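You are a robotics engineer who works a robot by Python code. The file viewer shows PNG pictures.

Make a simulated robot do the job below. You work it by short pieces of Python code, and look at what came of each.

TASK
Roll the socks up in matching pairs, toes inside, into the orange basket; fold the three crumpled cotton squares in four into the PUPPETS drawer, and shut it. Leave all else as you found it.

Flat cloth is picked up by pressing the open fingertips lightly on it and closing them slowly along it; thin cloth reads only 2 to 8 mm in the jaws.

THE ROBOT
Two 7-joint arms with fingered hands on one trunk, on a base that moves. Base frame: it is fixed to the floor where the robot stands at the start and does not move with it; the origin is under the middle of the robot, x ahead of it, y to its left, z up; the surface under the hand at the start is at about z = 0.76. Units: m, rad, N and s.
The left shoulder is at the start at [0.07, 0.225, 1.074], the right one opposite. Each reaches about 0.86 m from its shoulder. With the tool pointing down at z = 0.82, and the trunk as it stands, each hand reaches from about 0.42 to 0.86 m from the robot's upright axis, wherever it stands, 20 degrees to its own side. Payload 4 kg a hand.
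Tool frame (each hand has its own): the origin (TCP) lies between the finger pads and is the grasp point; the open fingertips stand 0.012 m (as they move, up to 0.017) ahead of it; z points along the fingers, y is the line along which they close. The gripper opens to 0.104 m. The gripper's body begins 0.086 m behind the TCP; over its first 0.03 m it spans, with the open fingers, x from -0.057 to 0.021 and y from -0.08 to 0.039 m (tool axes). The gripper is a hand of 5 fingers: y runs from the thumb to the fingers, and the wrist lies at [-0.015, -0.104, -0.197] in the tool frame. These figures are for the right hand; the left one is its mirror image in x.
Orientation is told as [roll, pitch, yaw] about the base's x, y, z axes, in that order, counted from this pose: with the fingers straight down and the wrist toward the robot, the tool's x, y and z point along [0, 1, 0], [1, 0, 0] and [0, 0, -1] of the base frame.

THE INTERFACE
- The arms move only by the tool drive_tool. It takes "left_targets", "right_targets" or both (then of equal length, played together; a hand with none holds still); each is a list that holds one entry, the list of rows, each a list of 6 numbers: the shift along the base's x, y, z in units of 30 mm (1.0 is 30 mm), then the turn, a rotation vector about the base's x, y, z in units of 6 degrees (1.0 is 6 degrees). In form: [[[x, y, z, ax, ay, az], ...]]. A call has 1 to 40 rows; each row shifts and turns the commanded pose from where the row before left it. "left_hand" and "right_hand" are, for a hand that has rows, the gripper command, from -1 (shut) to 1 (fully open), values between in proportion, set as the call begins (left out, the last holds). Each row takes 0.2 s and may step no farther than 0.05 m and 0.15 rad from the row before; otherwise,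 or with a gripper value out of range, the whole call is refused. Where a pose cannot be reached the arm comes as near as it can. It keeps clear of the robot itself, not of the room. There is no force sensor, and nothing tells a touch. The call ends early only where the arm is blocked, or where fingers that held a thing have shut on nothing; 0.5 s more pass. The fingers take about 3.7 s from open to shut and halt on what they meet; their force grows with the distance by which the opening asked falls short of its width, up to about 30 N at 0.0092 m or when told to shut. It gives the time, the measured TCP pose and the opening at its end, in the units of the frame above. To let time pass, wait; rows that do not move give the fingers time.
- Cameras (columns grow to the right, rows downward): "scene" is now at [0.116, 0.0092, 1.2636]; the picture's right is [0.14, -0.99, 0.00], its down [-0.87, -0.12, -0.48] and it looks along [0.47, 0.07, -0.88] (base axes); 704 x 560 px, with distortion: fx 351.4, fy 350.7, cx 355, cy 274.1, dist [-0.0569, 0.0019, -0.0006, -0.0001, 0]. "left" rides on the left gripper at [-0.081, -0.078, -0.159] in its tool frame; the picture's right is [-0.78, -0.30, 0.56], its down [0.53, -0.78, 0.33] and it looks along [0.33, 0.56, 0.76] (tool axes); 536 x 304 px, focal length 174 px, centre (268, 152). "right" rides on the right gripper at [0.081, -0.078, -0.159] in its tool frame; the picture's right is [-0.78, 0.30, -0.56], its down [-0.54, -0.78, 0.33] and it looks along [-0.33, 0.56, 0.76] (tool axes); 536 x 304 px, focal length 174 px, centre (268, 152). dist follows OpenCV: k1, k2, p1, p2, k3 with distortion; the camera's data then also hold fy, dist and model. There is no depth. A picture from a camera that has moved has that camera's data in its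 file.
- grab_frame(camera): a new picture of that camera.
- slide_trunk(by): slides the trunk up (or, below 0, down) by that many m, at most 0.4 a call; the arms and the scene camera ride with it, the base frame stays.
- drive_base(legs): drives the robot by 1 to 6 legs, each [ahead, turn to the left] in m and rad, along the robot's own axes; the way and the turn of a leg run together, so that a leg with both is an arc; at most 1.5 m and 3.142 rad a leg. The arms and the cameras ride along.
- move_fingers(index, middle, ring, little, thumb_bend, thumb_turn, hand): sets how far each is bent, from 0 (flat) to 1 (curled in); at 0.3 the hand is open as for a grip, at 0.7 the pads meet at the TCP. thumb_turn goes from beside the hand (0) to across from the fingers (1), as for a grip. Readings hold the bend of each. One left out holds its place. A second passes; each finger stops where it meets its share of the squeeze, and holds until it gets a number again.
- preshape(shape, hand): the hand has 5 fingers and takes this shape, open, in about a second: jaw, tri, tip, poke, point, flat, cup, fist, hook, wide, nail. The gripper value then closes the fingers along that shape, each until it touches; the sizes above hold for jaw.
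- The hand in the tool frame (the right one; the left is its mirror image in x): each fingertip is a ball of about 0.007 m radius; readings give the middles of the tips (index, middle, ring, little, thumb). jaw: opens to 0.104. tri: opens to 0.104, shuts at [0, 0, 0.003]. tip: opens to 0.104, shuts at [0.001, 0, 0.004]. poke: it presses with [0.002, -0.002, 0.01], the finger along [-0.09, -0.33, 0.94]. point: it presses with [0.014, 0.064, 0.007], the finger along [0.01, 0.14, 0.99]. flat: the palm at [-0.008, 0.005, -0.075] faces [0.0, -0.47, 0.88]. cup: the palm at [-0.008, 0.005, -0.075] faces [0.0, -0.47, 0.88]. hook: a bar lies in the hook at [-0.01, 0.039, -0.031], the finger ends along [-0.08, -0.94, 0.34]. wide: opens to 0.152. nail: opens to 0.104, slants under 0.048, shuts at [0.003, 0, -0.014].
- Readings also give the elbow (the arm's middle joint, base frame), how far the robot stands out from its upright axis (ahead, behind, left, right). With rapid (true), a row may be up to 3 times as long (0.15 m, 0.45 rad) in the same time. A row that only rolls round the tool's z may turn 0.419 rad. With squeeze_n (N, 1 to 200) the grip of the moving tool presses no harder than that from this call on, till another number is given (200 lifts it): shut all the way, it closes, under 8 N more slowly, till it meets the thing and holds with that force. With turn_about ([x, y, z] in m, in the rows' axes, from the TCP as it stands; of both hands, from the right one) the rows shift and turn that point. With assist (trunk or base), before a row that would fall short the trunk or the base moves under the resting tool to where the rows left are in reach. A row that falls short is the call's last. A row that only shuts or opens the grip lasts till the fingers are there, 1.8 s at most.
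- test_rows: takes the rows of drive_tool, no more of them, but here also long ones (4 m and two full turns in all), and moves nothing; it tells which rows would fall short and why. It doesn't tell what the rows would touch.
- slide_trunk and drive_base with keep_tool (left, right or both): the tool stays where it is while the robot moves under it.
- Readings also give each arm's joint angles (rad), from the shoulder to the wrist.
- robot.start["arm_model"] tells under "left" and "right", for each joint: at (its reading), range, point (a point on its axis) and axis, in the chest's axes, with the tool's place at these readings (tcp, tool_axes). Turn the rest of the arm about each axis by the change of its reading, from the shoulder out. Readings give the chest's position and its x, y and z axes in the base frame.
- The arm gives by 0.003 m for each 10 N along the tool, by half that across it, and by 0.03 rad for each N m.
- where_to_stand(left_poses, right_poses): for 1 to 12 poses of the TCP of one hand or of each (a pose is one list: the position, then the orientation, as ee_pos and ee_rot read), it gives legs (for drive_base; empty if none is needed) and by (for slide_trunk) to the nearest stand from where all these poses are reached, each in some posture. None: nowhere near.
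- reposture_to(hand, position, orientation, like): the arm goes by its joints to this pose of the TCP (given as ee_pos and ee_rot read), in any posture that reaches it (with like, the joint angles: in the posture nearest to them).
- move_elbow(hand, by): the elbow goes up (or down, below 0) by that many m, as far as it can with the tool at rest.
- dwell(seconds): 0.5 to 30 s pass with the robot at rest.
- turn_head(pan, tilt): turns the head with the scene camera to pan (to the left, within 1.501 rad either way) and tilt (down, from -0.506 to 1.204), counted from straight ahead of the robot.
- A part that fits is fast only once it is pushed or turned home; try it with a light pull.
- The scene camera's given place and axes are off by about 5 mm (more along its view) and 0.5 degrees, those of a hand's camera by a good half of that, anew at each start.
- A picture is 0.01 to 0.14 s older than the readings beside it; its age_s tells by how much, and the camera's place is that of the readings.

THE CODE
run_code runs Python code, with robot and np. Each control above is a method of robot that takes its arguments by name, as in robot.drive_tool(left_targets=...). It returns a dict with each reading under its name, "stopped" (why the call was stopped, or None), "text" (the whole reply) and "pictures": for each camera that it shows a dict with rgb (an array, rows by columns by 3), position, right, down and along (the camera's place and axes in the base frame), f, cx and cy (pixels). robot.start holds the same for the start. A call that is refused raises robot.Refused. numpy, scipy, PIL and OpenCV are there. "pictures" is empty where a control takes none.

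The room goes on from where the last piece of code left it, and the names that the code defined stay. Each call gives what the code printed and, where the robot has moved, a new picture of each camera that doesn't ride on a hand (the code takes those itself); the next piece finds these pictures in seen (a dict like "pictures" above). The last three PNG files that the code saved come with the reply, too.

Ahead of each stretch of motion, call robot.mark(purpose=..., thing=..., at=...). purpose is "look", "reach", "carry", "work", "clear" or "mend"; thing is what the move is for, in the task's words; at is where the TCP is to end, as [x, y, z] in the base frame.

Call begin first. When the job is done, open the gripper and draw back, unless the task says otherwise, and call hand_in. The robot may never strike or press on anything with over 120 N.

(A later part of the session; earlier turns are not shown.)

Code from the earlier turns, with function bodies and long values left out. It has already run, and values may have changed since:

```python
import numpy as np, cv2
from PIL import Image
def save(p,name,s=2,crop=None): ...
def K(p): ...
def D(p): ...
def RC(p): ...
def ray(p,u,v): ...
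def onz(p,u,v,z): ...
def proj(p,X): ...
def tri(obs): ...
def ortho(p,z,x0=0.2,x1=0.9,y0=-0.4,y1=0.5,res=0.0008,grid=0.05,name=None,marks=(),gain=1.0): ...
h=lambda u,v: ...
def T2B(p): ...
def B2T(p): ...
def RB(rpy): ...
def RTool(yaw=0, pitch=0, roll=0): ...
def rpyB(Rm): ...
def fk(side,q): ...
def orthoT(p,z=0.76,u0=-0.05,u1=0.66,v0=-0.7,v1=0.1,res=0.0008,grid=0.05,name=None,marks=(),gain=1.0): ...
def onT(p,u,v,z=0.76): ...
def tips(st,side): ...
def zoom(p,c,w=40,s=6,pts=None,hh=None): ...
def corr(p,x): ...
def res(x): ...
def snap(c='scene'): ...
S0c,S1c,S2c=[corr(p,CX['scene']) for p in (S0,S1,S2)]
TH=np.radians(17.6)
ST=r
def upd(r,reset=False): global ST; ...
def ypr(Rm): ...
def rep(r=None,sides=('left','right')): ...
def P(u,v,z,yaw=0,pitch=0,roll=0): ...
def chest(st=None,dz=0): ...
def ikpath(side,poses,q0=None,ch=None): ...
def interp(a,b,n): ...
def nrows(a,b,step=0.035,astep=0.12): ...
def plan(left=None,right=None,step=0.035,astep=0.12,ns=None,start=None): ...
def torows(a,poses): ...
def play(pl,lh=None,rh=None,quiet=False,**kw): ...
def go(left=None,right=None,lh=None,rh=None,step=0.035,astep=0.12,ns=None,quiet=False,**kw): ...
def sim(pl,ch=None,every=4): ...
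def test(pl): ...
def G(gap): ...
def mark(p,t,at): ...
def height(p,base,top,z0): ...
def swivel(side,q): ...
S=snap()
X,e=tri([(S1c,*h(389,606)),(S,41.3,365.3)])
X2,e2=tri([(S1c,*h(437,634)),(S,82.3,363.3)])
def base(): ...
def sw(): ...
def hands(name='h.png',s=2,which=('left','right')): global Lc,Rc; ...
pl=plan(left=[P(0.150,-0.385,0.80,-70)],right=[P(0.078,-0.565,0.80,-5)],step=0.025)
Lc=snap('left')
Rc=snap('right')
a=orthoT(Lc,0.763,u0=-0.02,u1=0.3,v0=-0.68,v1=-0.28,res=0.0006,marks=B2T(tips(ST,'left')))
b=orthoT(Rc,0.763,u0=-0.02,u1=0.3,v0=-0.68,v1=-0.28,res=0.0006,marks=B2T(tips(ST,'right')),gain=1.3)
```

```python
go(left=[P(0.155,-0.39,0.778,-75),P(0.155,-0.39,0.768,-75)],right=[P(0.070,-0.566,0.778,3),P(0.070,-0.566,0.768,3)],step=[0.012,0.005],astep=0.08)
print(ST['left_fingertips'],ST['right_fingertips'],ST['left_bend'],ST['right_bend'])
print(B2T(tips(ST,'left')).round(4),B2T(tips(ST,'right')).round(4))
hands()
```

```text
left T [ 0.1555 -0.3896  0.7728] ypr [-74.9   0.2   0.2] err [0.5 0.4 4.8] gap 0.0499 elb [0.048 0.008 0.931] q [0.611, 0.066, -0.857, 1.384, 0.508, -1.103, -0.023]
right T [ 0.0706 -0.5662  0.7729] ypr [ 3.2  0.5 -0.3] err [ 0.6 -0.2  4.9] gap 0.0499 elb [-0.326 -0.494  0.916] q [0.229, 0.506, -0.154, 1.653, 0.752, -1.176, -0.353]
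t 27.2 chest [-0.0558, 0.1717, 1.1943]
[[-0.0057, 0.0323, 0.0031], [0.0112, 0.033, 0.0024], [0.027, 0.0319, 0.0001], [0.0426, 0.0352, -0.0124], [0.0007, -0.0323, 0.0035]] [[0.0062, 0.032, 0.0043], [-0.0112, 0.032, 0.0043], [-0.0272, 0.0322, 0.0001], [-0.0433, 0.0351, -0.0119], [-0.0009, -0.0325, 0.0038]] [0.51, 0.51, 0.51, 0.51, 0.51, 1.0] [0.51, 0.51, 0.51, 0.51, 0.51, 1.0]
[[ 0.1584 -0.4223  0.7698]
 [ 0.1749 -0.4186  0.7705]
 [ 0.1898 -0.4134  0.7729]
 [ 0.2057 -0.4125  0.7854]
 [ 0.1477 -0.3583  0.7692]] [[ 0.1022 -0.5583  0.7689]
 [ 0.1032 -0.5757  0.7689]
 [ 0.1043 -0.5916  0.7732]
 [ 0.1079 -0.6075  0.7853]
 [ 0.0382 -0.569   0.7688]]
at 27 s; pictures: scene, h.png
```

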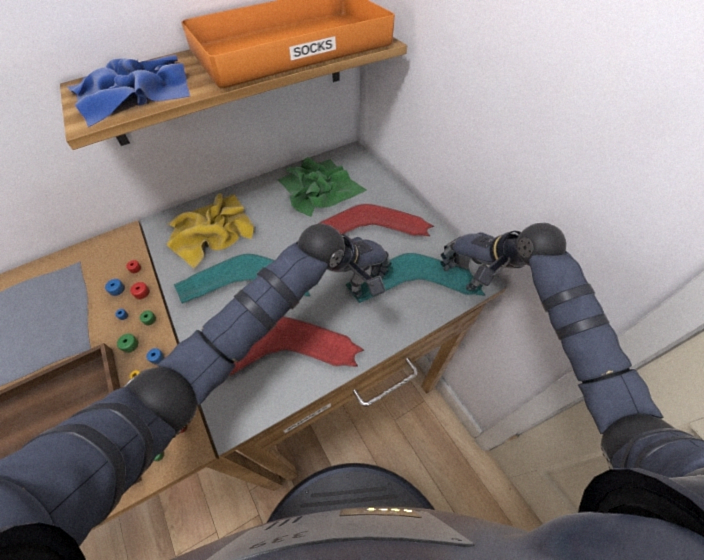

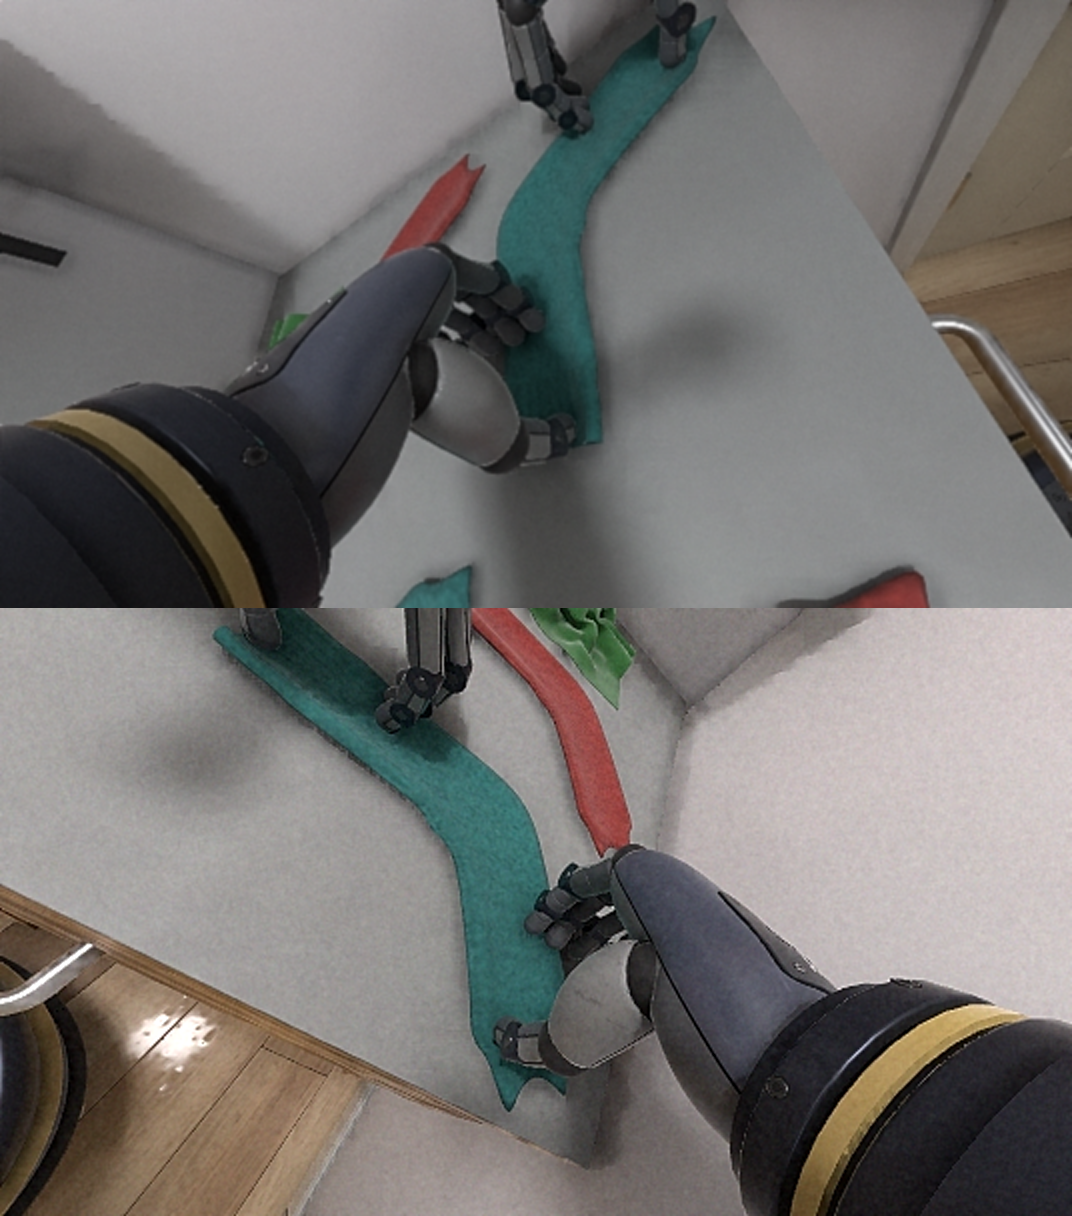

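```python
mark('work','teal sock',P(0.155,-0.39,0.77))
go(left=[P(0.155,-0.39,0.7705,-75)]*2,right=[P(0.070,-0.566,0.7705,3)]*2,ns=[1,10],lh=-1,rh=-1,squeeze_n=15)
print(ST['left_fingertips'],ST['right_fingertips'],ST['left_bend'],ST['right_bend'])
hands()
```

```text
left T [ 0.1549 -0.3907  0.7741] ypr [-75.    0.3   0.2] err [-0.1 -0.7  3.6] gap 0.0 elb [0.048 0.008 0.931] q [0.611, 0.066, -0.855, 1.391, 0.506, -1.105, -0.021]
right T [ 0.0712 -0.5653  0.774 ] ypr [ 3.3  0.4 -0.2] err [1.2 0.7 3.5] gap 0.0 elb [-0.325 -0.494  0.916] q [0.232, 0.506, -0.154, 1.658, 0.754, -1.183, -0.347]
t 29.8 chest [-0.0551, 0.1715, 1.1939]
[[-0.0078, 0.0045, 0.0049], [0.0113, 0.0027, 0.0051], [0.0274, 0.0001, 0.001], [0.0422, 0.0019, -0.0115], [-0.0005, -0.01, 0.0042]] [[0.0028, 0.0048, 0.0048], [-0.0111, 0.0049, 0.0046], [-0.027, -0.0002, 0.0005], [-0.0433, 0.0007, -0.0123], [-0.0026, -0.0084, 0.0043]] [0.69, 0.71, 0.72, 0.72, 0.7, 1.0] [0.67, 0.71, 0.72, 0.72, 0.7, 1.0]
at 30 s; pictures: scene, h.png
```

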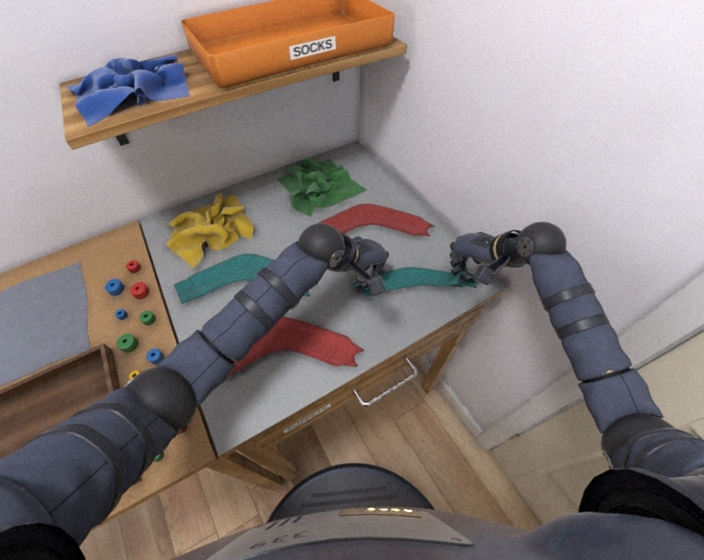

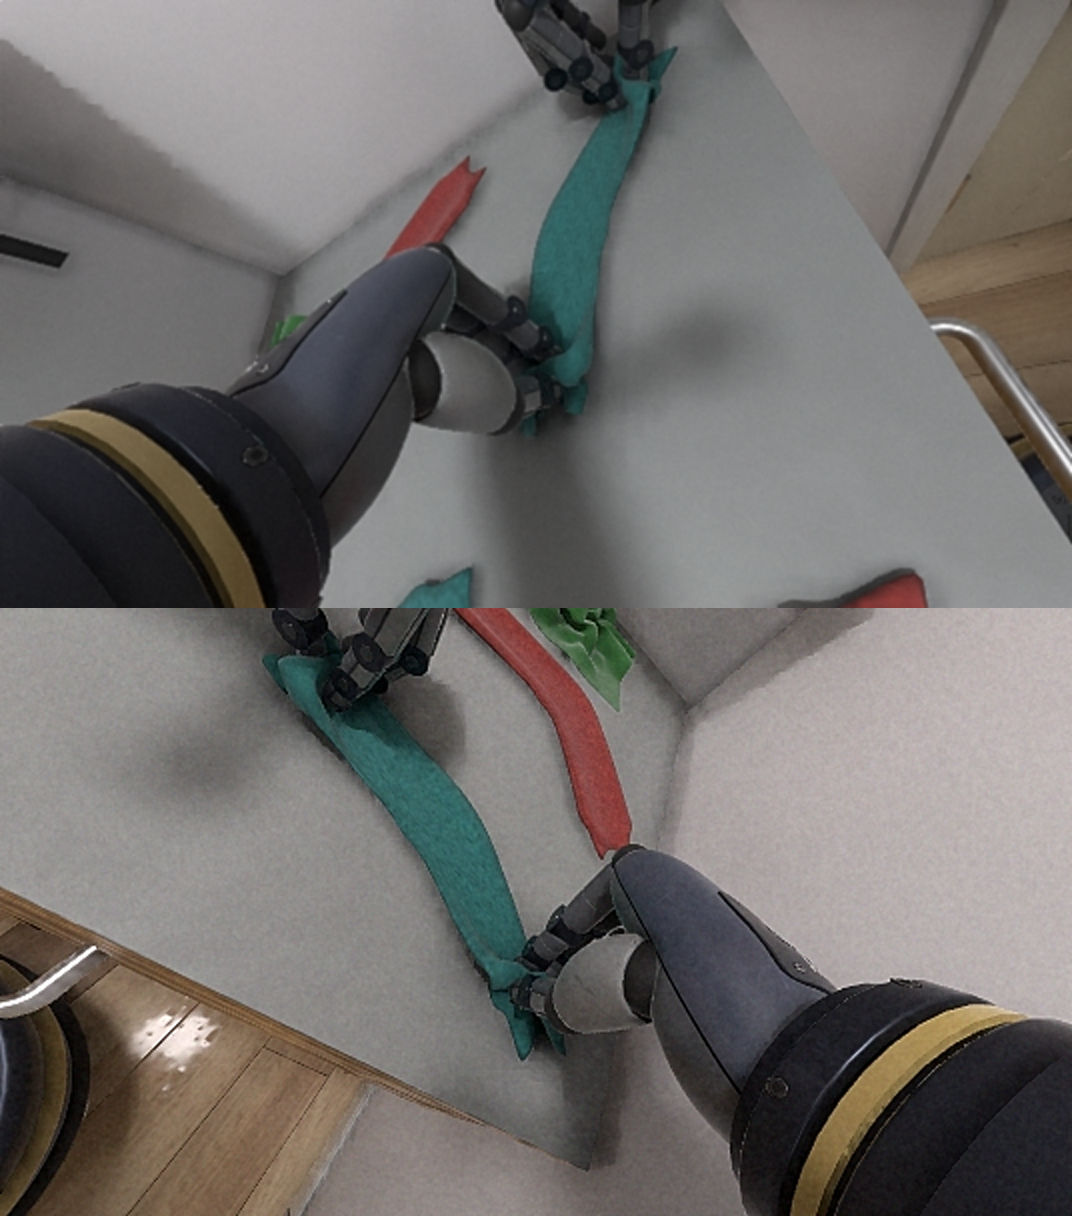

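```python
mark('carry','teal sock',P(0.345,-0.07,0.78))
pl=plan(left=[P(0.155,-0.392,0.80,-75),P(0.19,-0.34,0.85,-75),P(0.335,-0.085,0.85,-75)],right=[P(0.072,-0.562,0.80,3),P(0.107,-0.510,0.85,3),P(0.250,-0.257,0.85,3)],step=[0.012,0.025,0.035])
test(pl); play(pl); sw()
hands(); S=snap(); orthoT(S,0.763,name='o0.png',u0=0.1,u1=0.5,v0=-0.45,v1=0.1,res=0.0006)
```

```text
every row is in reach
left T [ 0.3349 -0.0846  0.8499] ypr [-74.9  -0.    0.1] err [-0.1  0.4 -0.1] gap 0.0 elb [0.093 0.223 0.996] q [0.56, 0.759, -0.461, 1.552, 1.218, -1.218, -0.559]
right T [ 0.2496 -0.2571  0.8502] ypr [3.2 0.1 0. ] err [-0.4 -0.1  0.2] gap 0.0 elb [-0.124 -0.399  0.953] q [0.71, -0.003, -0.841, 1.468, 0.297, -1.335, 0.389]
t 33.9 chest [-0.054, 0.1702, 1.1943]
swivel [52.8, 30.4]
at 34 s; pictures: scene, h.png, o0.png
```

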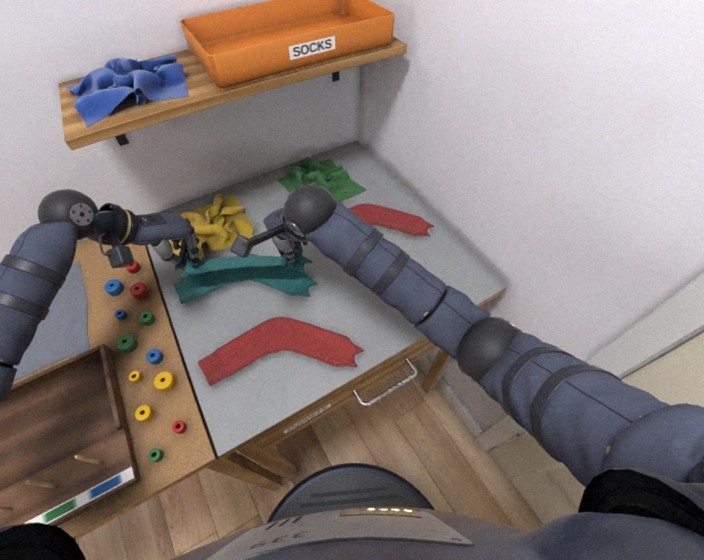

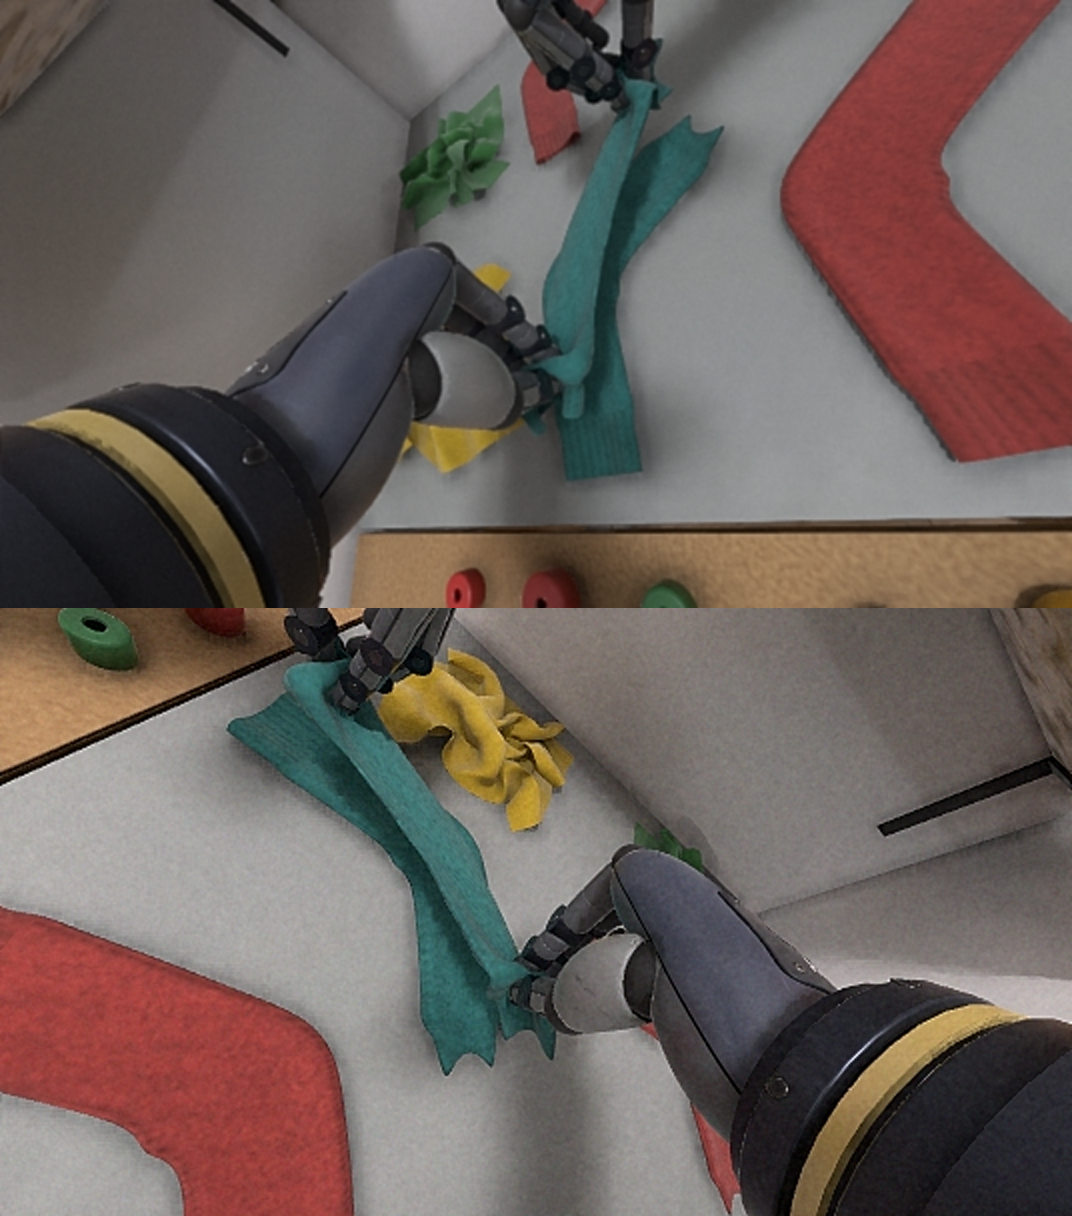

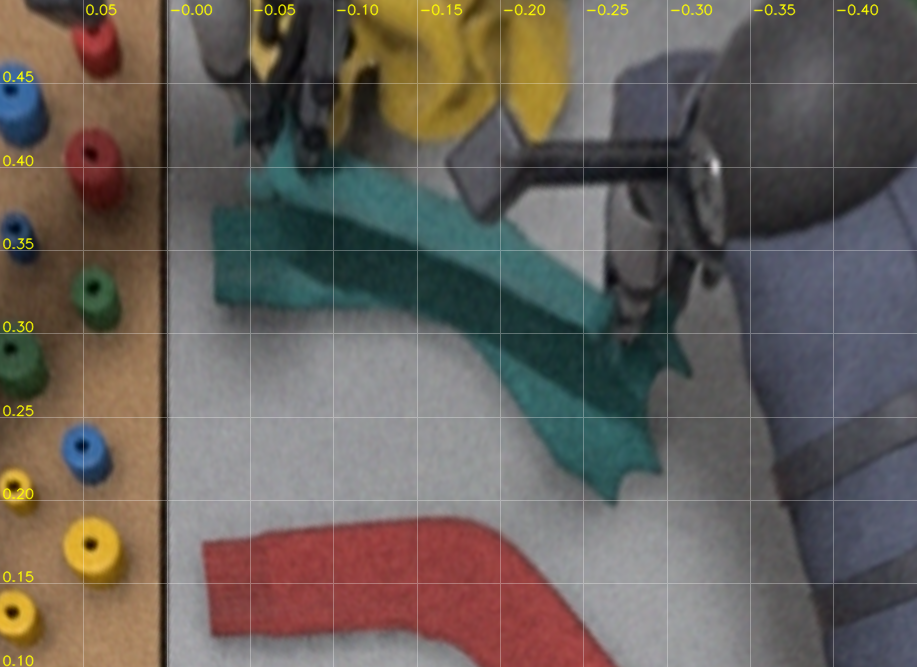

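```python
go(left=[P(0.368,-0.071,0.812,-75),P(0.355,-0.071,0.792,-75),P(0.345,-0.070,0.779,-75)],right=[P(0.281,-0.240,0.812,3),P(0.268,-0.243,0.792,3),P(0.258,-0.246,0.779,3)],step=[0.02,0.012,0.008])
mark('clear','teal sock',P(0.345,-0.07,0.82))
go(left=[P(0.345,-0.070,0.779,-75)],right=[P(0.258,-0.246,0.779,3)],ns=[7],lh=G(0.05),rh=G(0.05))
hands()
```

```text
left T [ 0.3448 -0.0691  0.7794] ypr [-74.9  -0.    0.1] err [-0.2  0.9  0.4] gap 0.0 elb [0.079 0.217 0.978] q [0.496, 0.716, -0.469, 1.388, 1.229, -1.1, -0.728]
right T [ 0.2577 -0.2454  0.7791] ypr [3.2 0.2 0. ] err [-0.3  0.6  0.1] gap 0.0 elb [-0.124 -0.404  0.954] q [0.724, 0.016, -1.007, 1.292, 0.314, -1.112, 0.494]
t 36.3 chest [-0.0541, 0.1711, 1.1942]
left T [ 0.3454 -0.0688  0.7791] ypr [-74.9  -0.    0.1] err [0.4 1.2 0.1] gap 0.0494 elb [0.08  0.217 0.978] q [0.496, 0.716, -0.469, 1.386, 1.23, -1.1, -0.73]
right T [ 0.2574 -0.246   0.779 ] ypr [ 3.2  0.1 -0.1] err [-0.6 -0.   0. ] gap 0.0494 elb [-0.124 -0.404  0.954] q [0.724, 0.017, -1.007, 1.293, 0.316, -1.114, 0.492]
t 38.6 chest [-0.0539, 0.1712, 1.1942]
at 39 s; pictures: scene, h.png
```

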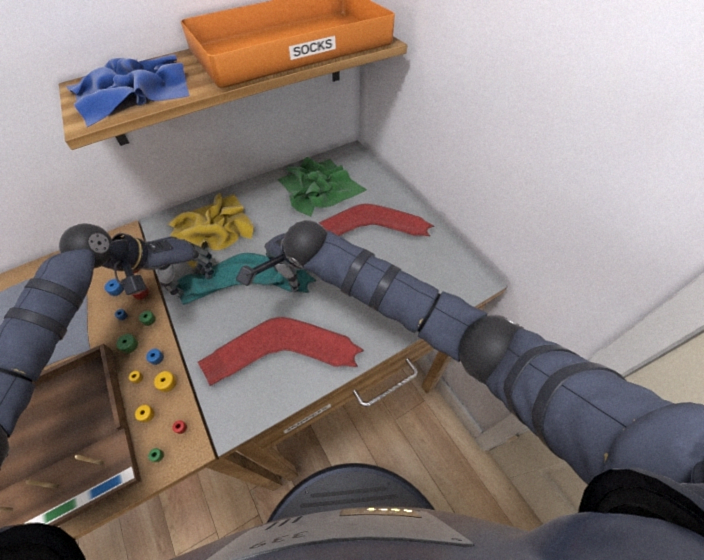

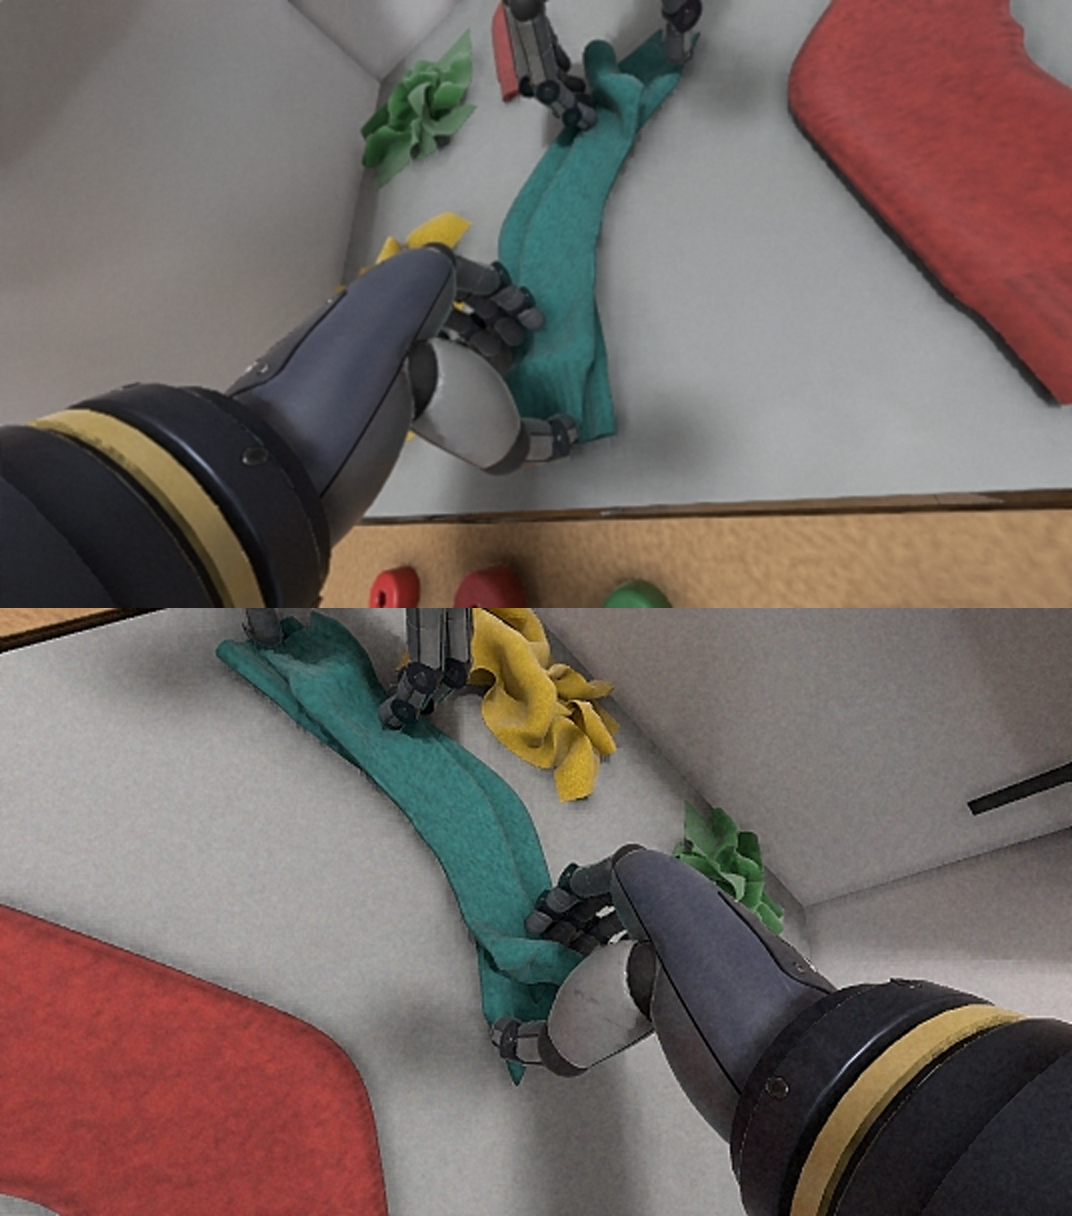

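```python
go(left=[P(0.345,-0.070,0.805,-75)],right=[P(0.258,-0.246,0.805,3)],step=0.015,quiet=True)
mark('reach','red sock',P(0.34,-0.385,0.77))
pl=plan(left=[P(0.335,-0.11,0.825,-72),P(0.338,-0.36,0.82,-62),P(0.338,-0.380,0.795,-62)],right=[P(0.255,-0.29,0.825,3),P(0.255,-0.55,0.82,5),P(0.255,-0.572,0.795,5)])
sim(pl,every=20); test(pl)
play(pl,lh=G(0.038),rh=G(0.038)); sw()
Lc=snap('left');Rc=snap('right')
a=orthoT(Lc,0.763,u0=0.15,u1=0.47,v0=-0.68,v1=-0.28,res=0.0006,marks=B2T(tips(ST,'left')));b=orthoT(Rc,0.763,u0=0.15,u1=0.47,v0=-0.68,v1=-0.28,res=0.0006,marks=B2T(tips(ST,'right')),gain=1.3)
Image.fromarray(np.hstack([a,b])).save('o1.png')
S=snap(); orthoT(S,0.763,name='o0.png',u0=-0.02,u1=0.5,v0=-0.45,v1=0.1,res=0.0006)
print(ST['left_fingertips'],ST['right_fingertips'])
```

```text
left 0 [ 0.54  0.72 -0.48  1.48  1.18 -1.15 -0.59] elb [0.088 0.214 0.984] wr [0.325 0.014 1.012] err 0.0000
left 10 [ 0.94  0.01 -0.73  0.78  0.69 -0.93 -0.19] elb [ 0.108 -0.039  1.011] wr [ 0.302 -0.281  0.992] err 0.0000
right 0 [ 0.76  0.06 -0.97  1.38  0.37 -1.2   0.46] elb [-0.123 -0.423  0.963] wr [ 0.153 -0.288  1.012] err 0.0000
right 10 [ 0.91  0.37 -0.75  0.88  0.98 -0.93 -0.35] elb [-0.149 -0.523  1.015] wr [ 0.152 -0.596  0.992] err 0.0000
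every row is in reach
left T [ 0.3381 -0.3792  0.7951] ypr [-62.    0.   -0.1] err [0.1 0.8 0.1] gap 0.039 elb [ 0.107 -0.039  1.01 ] q [0.932, 0.012, -0.716, 0.778, 0.682, -0.932, -0.197]
right T [ 0.2543 -0.572   0.7955] ypr [4.8 0.1 0. ] err [-0.7  0.   0.5] gap 0.0372 elb [-0.15  -0.523  1.014] q [0.908, 0.37, -0.735, 0.89, 0.972, -0.93, -0.347]
t 42.3 chest [-0.0541, 0.1711, 1.1947]
swivel [34.4, 47.5]
[[-0.0057, 0.0254, 0.004], [0.0115, 0.0253, 0.0036], [0.0271, 0.0265, 0.0005], [0.0429, 0.0293, -0.0122], [0.0, -0.0279, 0.0022]] [[0.0061, 0.0259, 0.0037], [-0.0114, 0.0257, 0.0046], [-0.028, 0.0269, 0.0008], [-0.0417, 0.0289, -0.0116], [0.0, -0.0275, 0.003]]
at 42 s; pictures: scene, o1.png, o0.png
```

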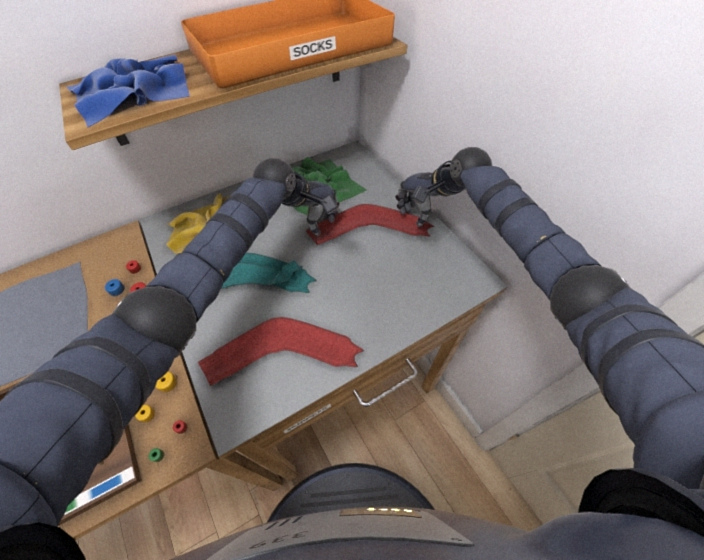

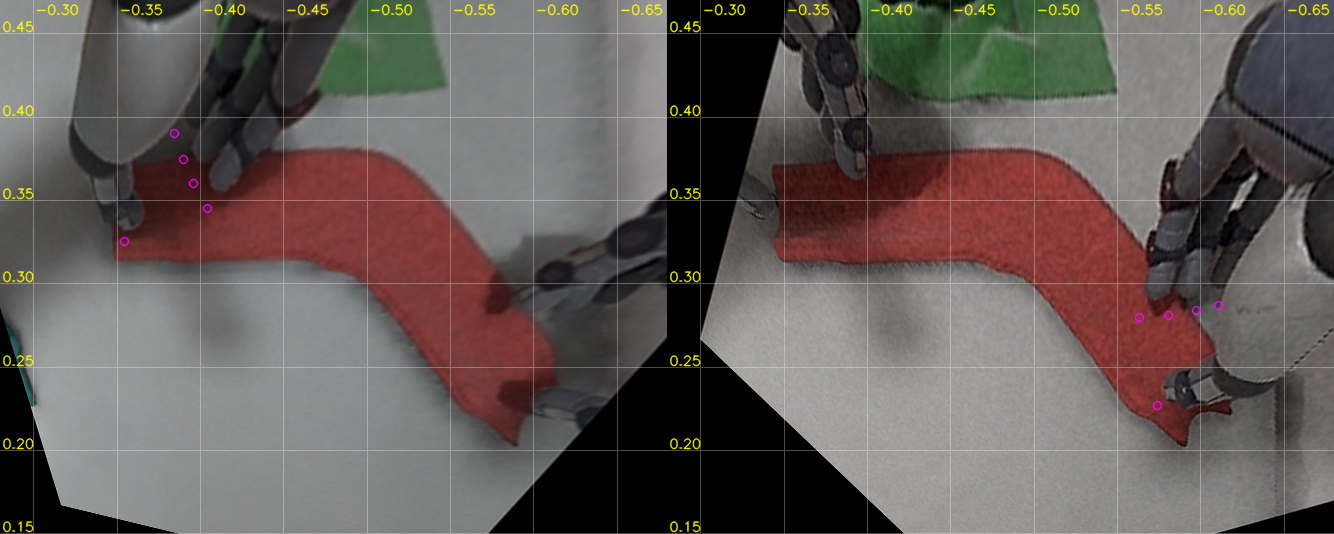

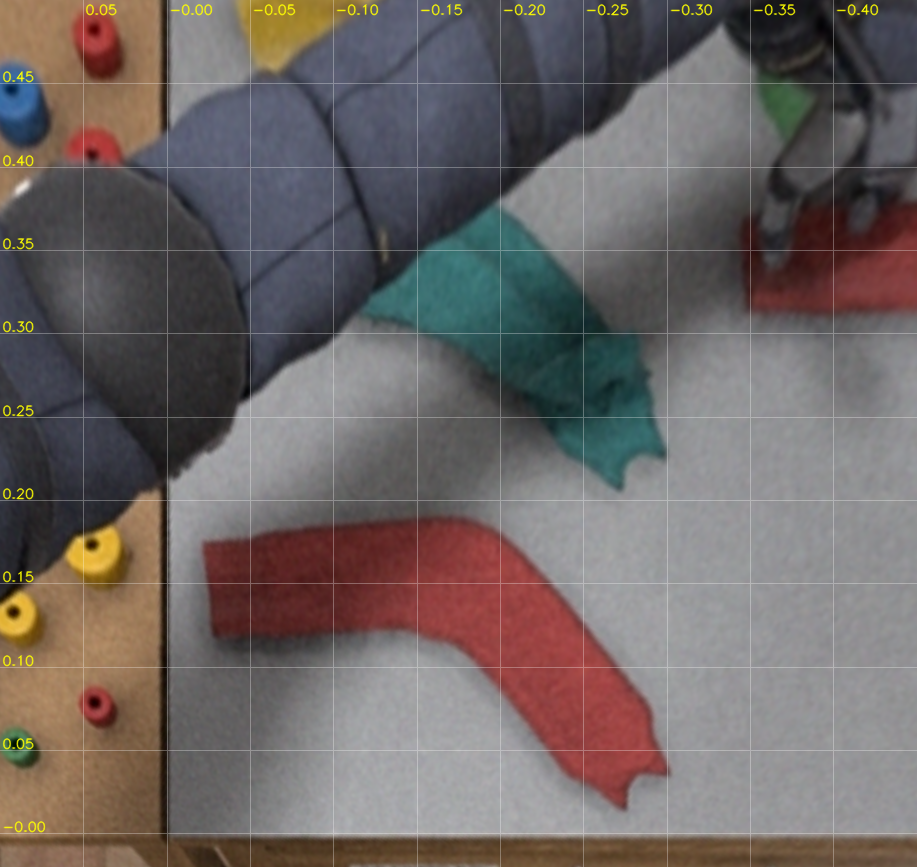

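```python
go(left=[P(0.340,-0.381,0.778,-62),P(0.340,-0.381,0.7705,-62)],right=[P(0.256,-0.573,0.778,3),P(0.256,-0.573,0.7705,3)],step=[0.012,0.005])
mark('work','red sock',P(0.344,-0.39,0.77))
go(left=[P(0.345,-0.392,0.7705,-62)]*2,right=[P(0.268,-0.570,0.7705,3)]*2,ns=[6,2],lh=-1,rh=-1,squeeze_n=15)
mark('carry','red sock',P(0.15,-0.066,0.78))
pl=plan(left=[P(0.345,-0.392,0.80,-62),P(0.325,-0.35,0.84,-62),P(0.165,-0.075,0.835,-62)],right=[P(0.268,-0.568,0.80,3),P(0.248,-0.526,0.84,3),P(0.094,-0.254,0.835,3)],step=[0.012,0.025,0.035])
test(pl); play(pl); sw()
hands(); S=snap(); orthoT(S,0.763,name='o0.png',u0=-0.02,u1=0.5,v0=-0.45,v1=0.1,res=0.0006)
```

```text
left T [ 0.3399 -0.3803  0.7729] ypr [-62.    0.2  -0.1] err [-0.1  0.7  2.4] gap 0.0393 elb [ 0.103 -0.049  1.012] q [0.937, -0.021, -0.709, 0.667, 0.7, -0.855, -0.257]
right T [ 0.255  -0.5731  0.7734] ypr [3.  0.1 0. ] err [-1.  -0.1  2.9] gap 0.0372 elb [-0.145 -0.514  1.009] q [0.895, 0.339, -0.733, 0.819, 0.958, -0.873, -0.354]
t 43.4 chest [-0.0554, 0.1713, 1.1949]
left T [ 0.345  -0.3921  0.774 ] ypr [-62.    0.2  -0.1] err [-0.  -0.1  3.5] gap 0.0 elb [ 0.11  -0.063  1.033] q [1.019, -0.045, -0.848, 0.534, 0.846, -0.784, -0.265]
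right T [ 0.269  -0.5693  0.7747] ypr [ 3.1  0.3 -0.1] err [1.  0.7 4.2] gap 0.0 elb [-0.13  -0.506  1.016] q [0.932, 0.295, -0.735, 0.74, 0.963, -0.857, -0.382]
t 45.5 chest [-0.0552, 0.1714, 1.1943]
every row is in reach
left T [ 0.1642 -0.0747  0.8347] ypr [-61.9   0.   -0.1] err [-0.8  0.3 -0.3] gap 0.0 elb [0.045 0.325 1.047] q [0.283, 1.112, -0.712, 2.238, 0.785, -0.939, 0.339]
right T [ 0.0942 -0.2542  0.8349] ypr [ 3.  -0.   0.1] err [ 0.2 -0.2 -0.1] gap 0.0 elb [-0.227 -0.467  0.921] q [0.501, 0.328, -1.012, 2.063, 0.248, -1.478, 0.648]
t 49.7 chest [-0.0532, 0.1705, 1.1947]
swivel [76.5, 38.5]
at 51 s; pictures: scene, h.png, o0.png
```

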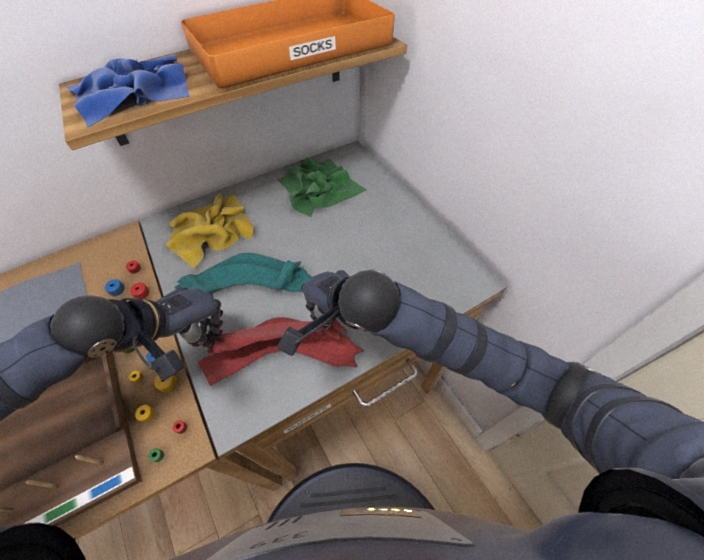

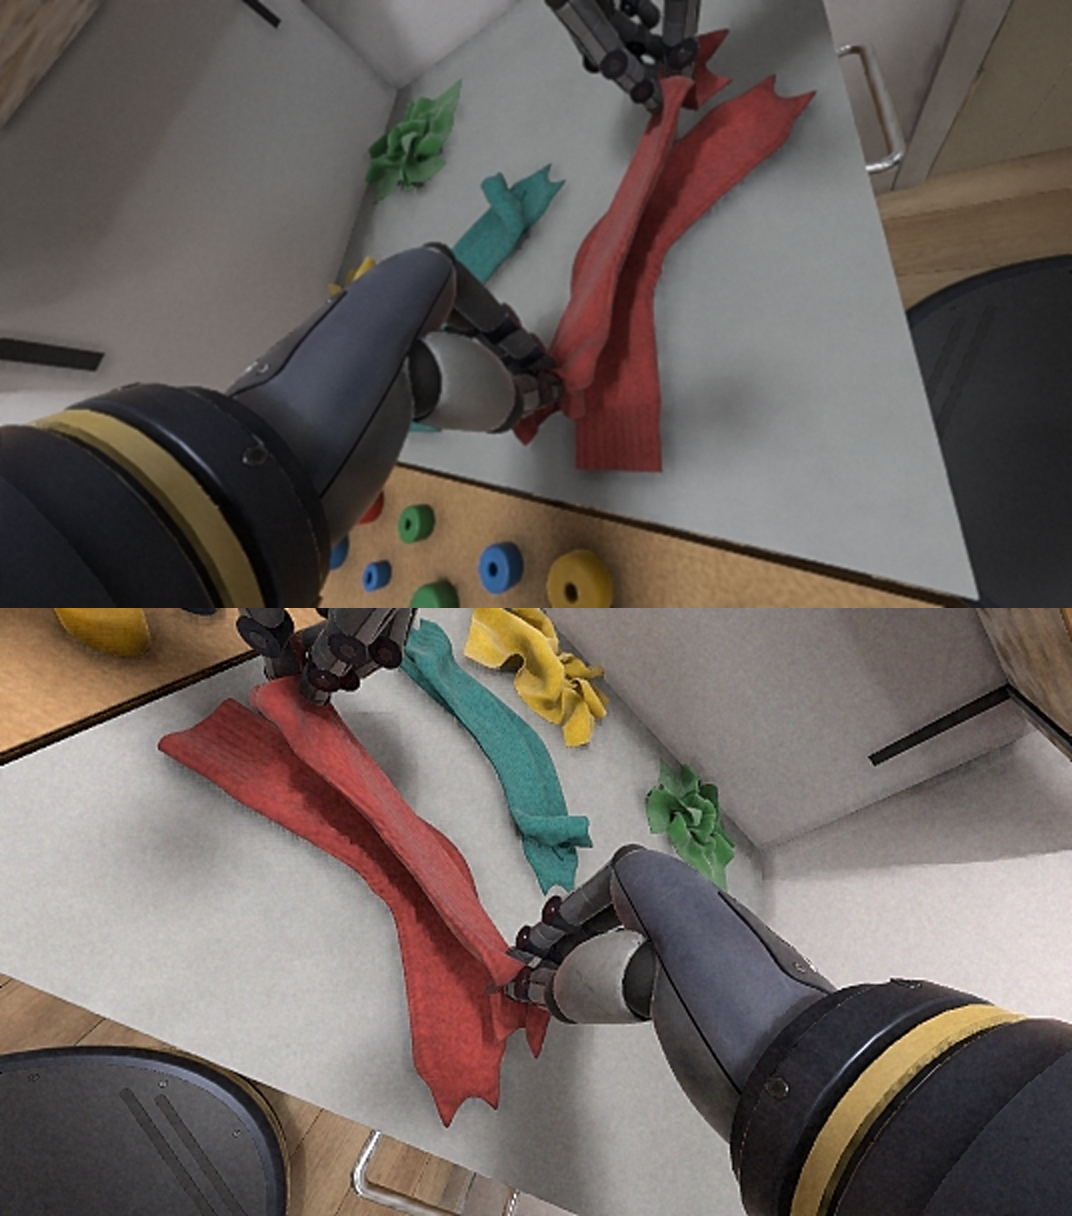

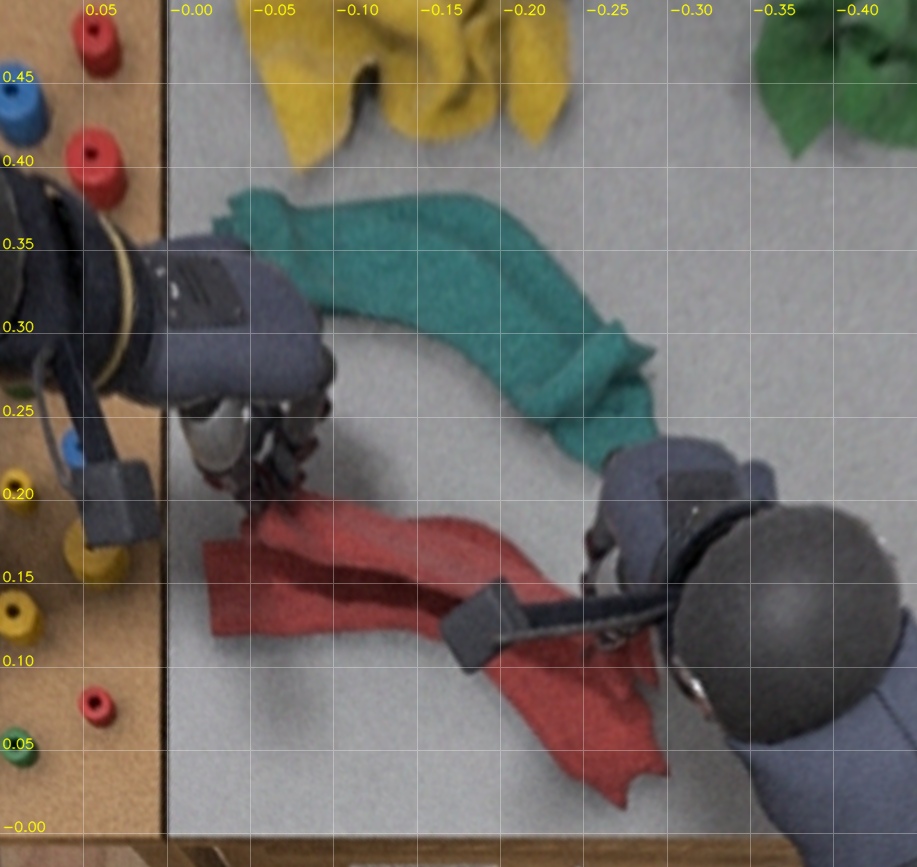

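```python
go(left=[P(0.168,-0.090,0.808,-62),P(0.160,-0.078,0.790,-62),P(0.151,-0.066,0.778,-62)],right=[P(0.070,-0.272,0.808,3),P(0.076,-0.263,0.790,3),P(0.081,-0.254,0.778,3)],step=[0.02,0.012,0.008])
mark('clear','red sock',P(0.147,-0.057,0.82))
go(left=[P(0.147,-0.057,0.778,-62)],right=[P(0.069,-0.258,0.778,3)],ns=[6],lh=G(0.04),rh=G(0.04))
go(left=[P(0.147,-0.057,0.81,-62),P(0.15,0.04,0.90,-45)],right=[P(0.069,-0.258,0.81,3),P(0.04,-0.32,0.85,30)],step=[0.016,0.03]); sw()
hands(); S=snap(); orthoT(S,0.768,name='o0.png',u0=-0.02,u1=0.5,v0=-0.45,v1=0.1,res=0.0006)
```

```text
left T [ 0.1507 -0.0655  0.7785] ypr [-62.    0.1  -0.1] err [-0.3  0.5  0.5] gap 0.0 elb [0.027 0.327 1.031] q [0.162, 1.079, -0.754, 2.161, 0.651, -0.812, 0.339]
right T [ 0.0804 -0.2537  0.7782] ypr [ 3.  -0.   0.1] err [-0.6  0.3  0.2] gap 0.0 elb [-0.258 -0.467  0.911] q [0.41, 0.374, -1.063, 1.995, 0.162, -1.321, 0.667]
t 54.5 chest [-0.0542, 0.171, 1.1943]
left T [ 0.1467 -0.0564  0.7776] ypr [-61.9   0.   -0.1] err [-0.3  0.6 -0.4] gap 0.0393 elb [0.024 0.334 1.039] q [0.133, 1.112, -0.745, 2.176, 0.644, -0.784, 0.351]
right T [ 0.0689 -0.2582  0.7777] ypr [ 3.  -0.   0.1] err [-0.1 -0.2 -0.3] gap 0.0408 elb [-0.269 -0.473  0.911] q [0.389, 0.405, -1.059, 2.032, 0.157, -1.321, 0.672]
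t 56.1 chest [-0.054, 0.1711, 1.1943]
left T [0.1486 0.0407 0.9   ] ypr [-44.8   0.1  -0.1] err [-1.4  0.7  0. ] gap 0.0393 elb [0.016 0.374 1.27 ] q [0.066, 1.84, -0.672, 2.489, 0.541, -0.545, 1.114]
right T [ 0.0389 -0.32    0.8501] ypr [30.1 -0.   0.1] err [-1.1 -0.   0.1] gap 0.0408 elb [-0.288 -0.567  0.984] q [0.579, 0.724, -0.962, 2.18, 0.805, -1.178, 0.173]
t 58.0 chest [-0.0545, 0.1707, 1.1937]
swivel [120.1, 58.6]
at 58 s; pictures: scene, h.png, o0.png
```

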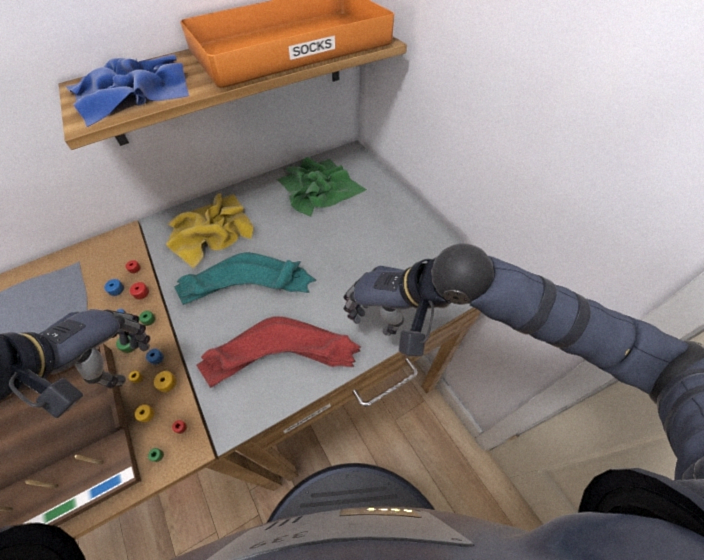

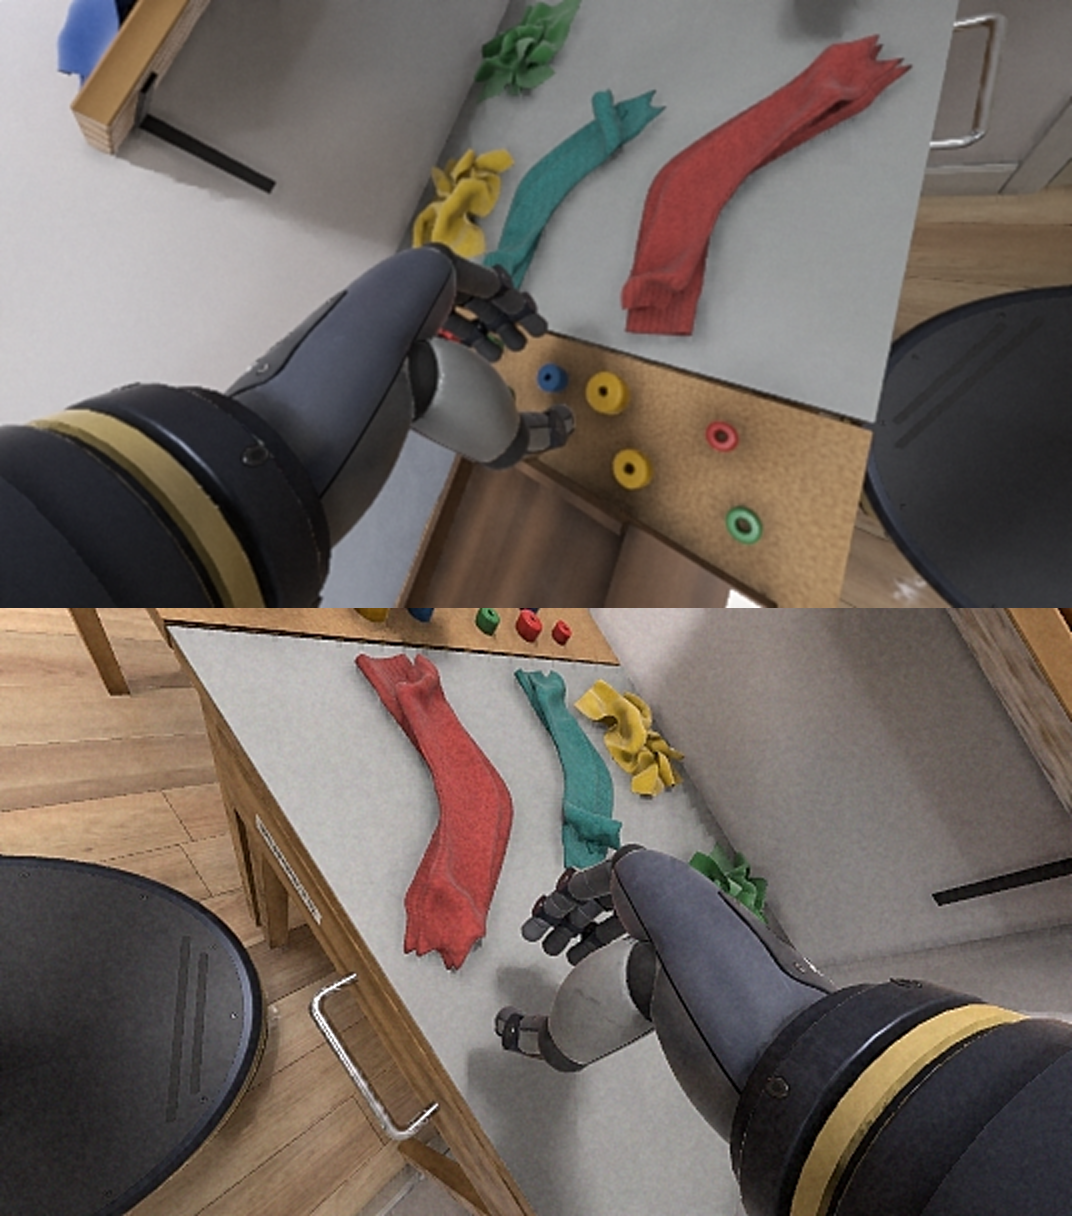

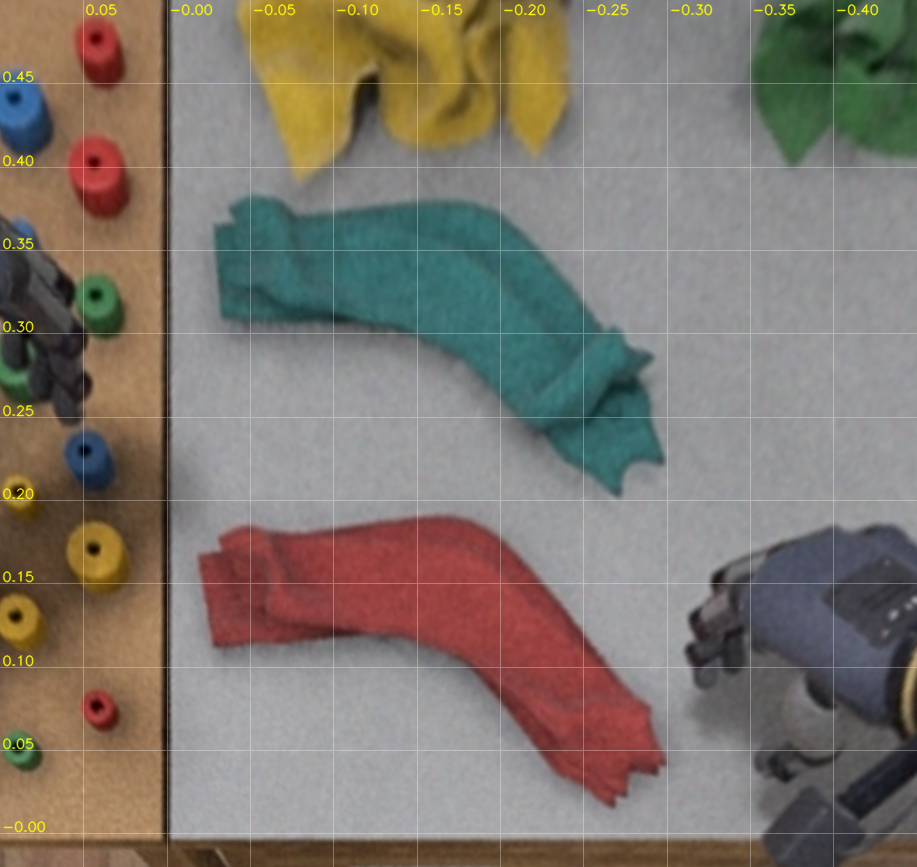

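```python
def cmp(side,q0,wps,qreal,ch=None):
    c,A=ch or chest(); t,Rr,_,_=fk(side,q0); st={side:(A@t+c,A@Rr)}
    pl=plan(**{side:wps},start=st,step=0.01); o=ikpath(side,pl[side],q0=q0,ch=ch)
    print(side,'pred',o[-1][0].round(2),swivel(side,o[-1][0]),'real',qreal,swivel(side,qreal))
cmp('left',[0.133,1.112,-0.745,2.176,0.644,-0.784,0.351],[P(0.147,-0.057,0.81,-62),P(0.15,0.04,0.90,-45)],[0.066,1.84,-0.672,2.489,0.541,-0.545,1.114])
cmp('right',[0.389,0.405,-1.059,2.032,0.157,-1.321,0.672],[P(0.069,-0.258,0.81,3),P(0.04,-0.32,0.85,30)],[0.579,0.724,-0.962,2.18,0.805,-1.178,0.173])
cmp('left',[1.019,-0.045,-0.848,0.534,0.846,-0.784,-0.265],[P(0.345,-0.392,0.80,-62),P(0.325,-0.35,0.84,-62),P(0.165,-0.075,0.835,-62)],[0.283,1.112,-0.712,2.238,0.785,-0.939,0.339])
cmp('right',[0.932,0.295,-0.735,0.74,0.963,-0.857,-0.382],[P(0.268,-0.568,0.80,3),P(0.248,-0.526,0.84,3),P(0.094,-0.254,0.835,3)],[0.501,0.328,-1.012,2.063,0.248,-1.478,0.648])
cmp('left',[0.611,0.066,-0.855,1.391,0.506,-1.105,-0.021],[P(0.155,-0.392,0.80,-75),P(0.19,-0.34,0.85,-75),P(0.335,-0.085,0.85,-75)],[0.56,0.759,-0.461,1.552,1.218,-1.218,-0.559])
cmp('right',[0.232,0.506,-0.154,1.658,0.754,-1.183,-0.347],[P(0.072,-0.562,0.80,3),P(0.107,-0.510,0.85,3),P(0.250,-0.257,0.85,3)],[0.71,-0.003,-0.841,1.468,0.297,-1.335,0.389])
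```

```text
left pred [ 0.07  1.83 -0.67  2.48  0.57 -0.55  1.08] 119.3 real [0.066, 1.84, -0.672, 2.489, 0.541, -0.545, 1.114] 120.1
right pred [ 0.57  0.72 -0.95  2.18  0.8  -1.19  0.17] 57.9 real [0.579, 0.724, -0.962, 2.18, 0.805, -1.178, 0.173] 58.6
left pred [ 0.24  1.08 -0.65  2.23  0.79 -0.97  0.3 ] 73.9 real [0.283, 1.112, -0.712, 2.238, 0.785, -0.939, 0.339] 76.5
right pred [ 0.5   0.32 -1.01  2.06  0.25 -1.48  0.64] 38.4 real [0.501, 0.328, -1.012, 2.063, 0.248, -1.478, 0.648] 38.5
left pred [ 0.55  0.73 -0.41  1.55  1.19 -1.26 -0.57] 49.8 real [0.56, 0.759, -0.461, 1.552, 1.218, -1.218, -0.559] 52.8
right pred [ 0.6  -0.13 -0.65  1.46  0.15 -1.38  0.22] 15.8 real [0.71, -0.003, -0.841, 1.468, 0.297, -1.335, 0.389] 30.4
at 58 s; pictures: none, as the robot has not moved
```

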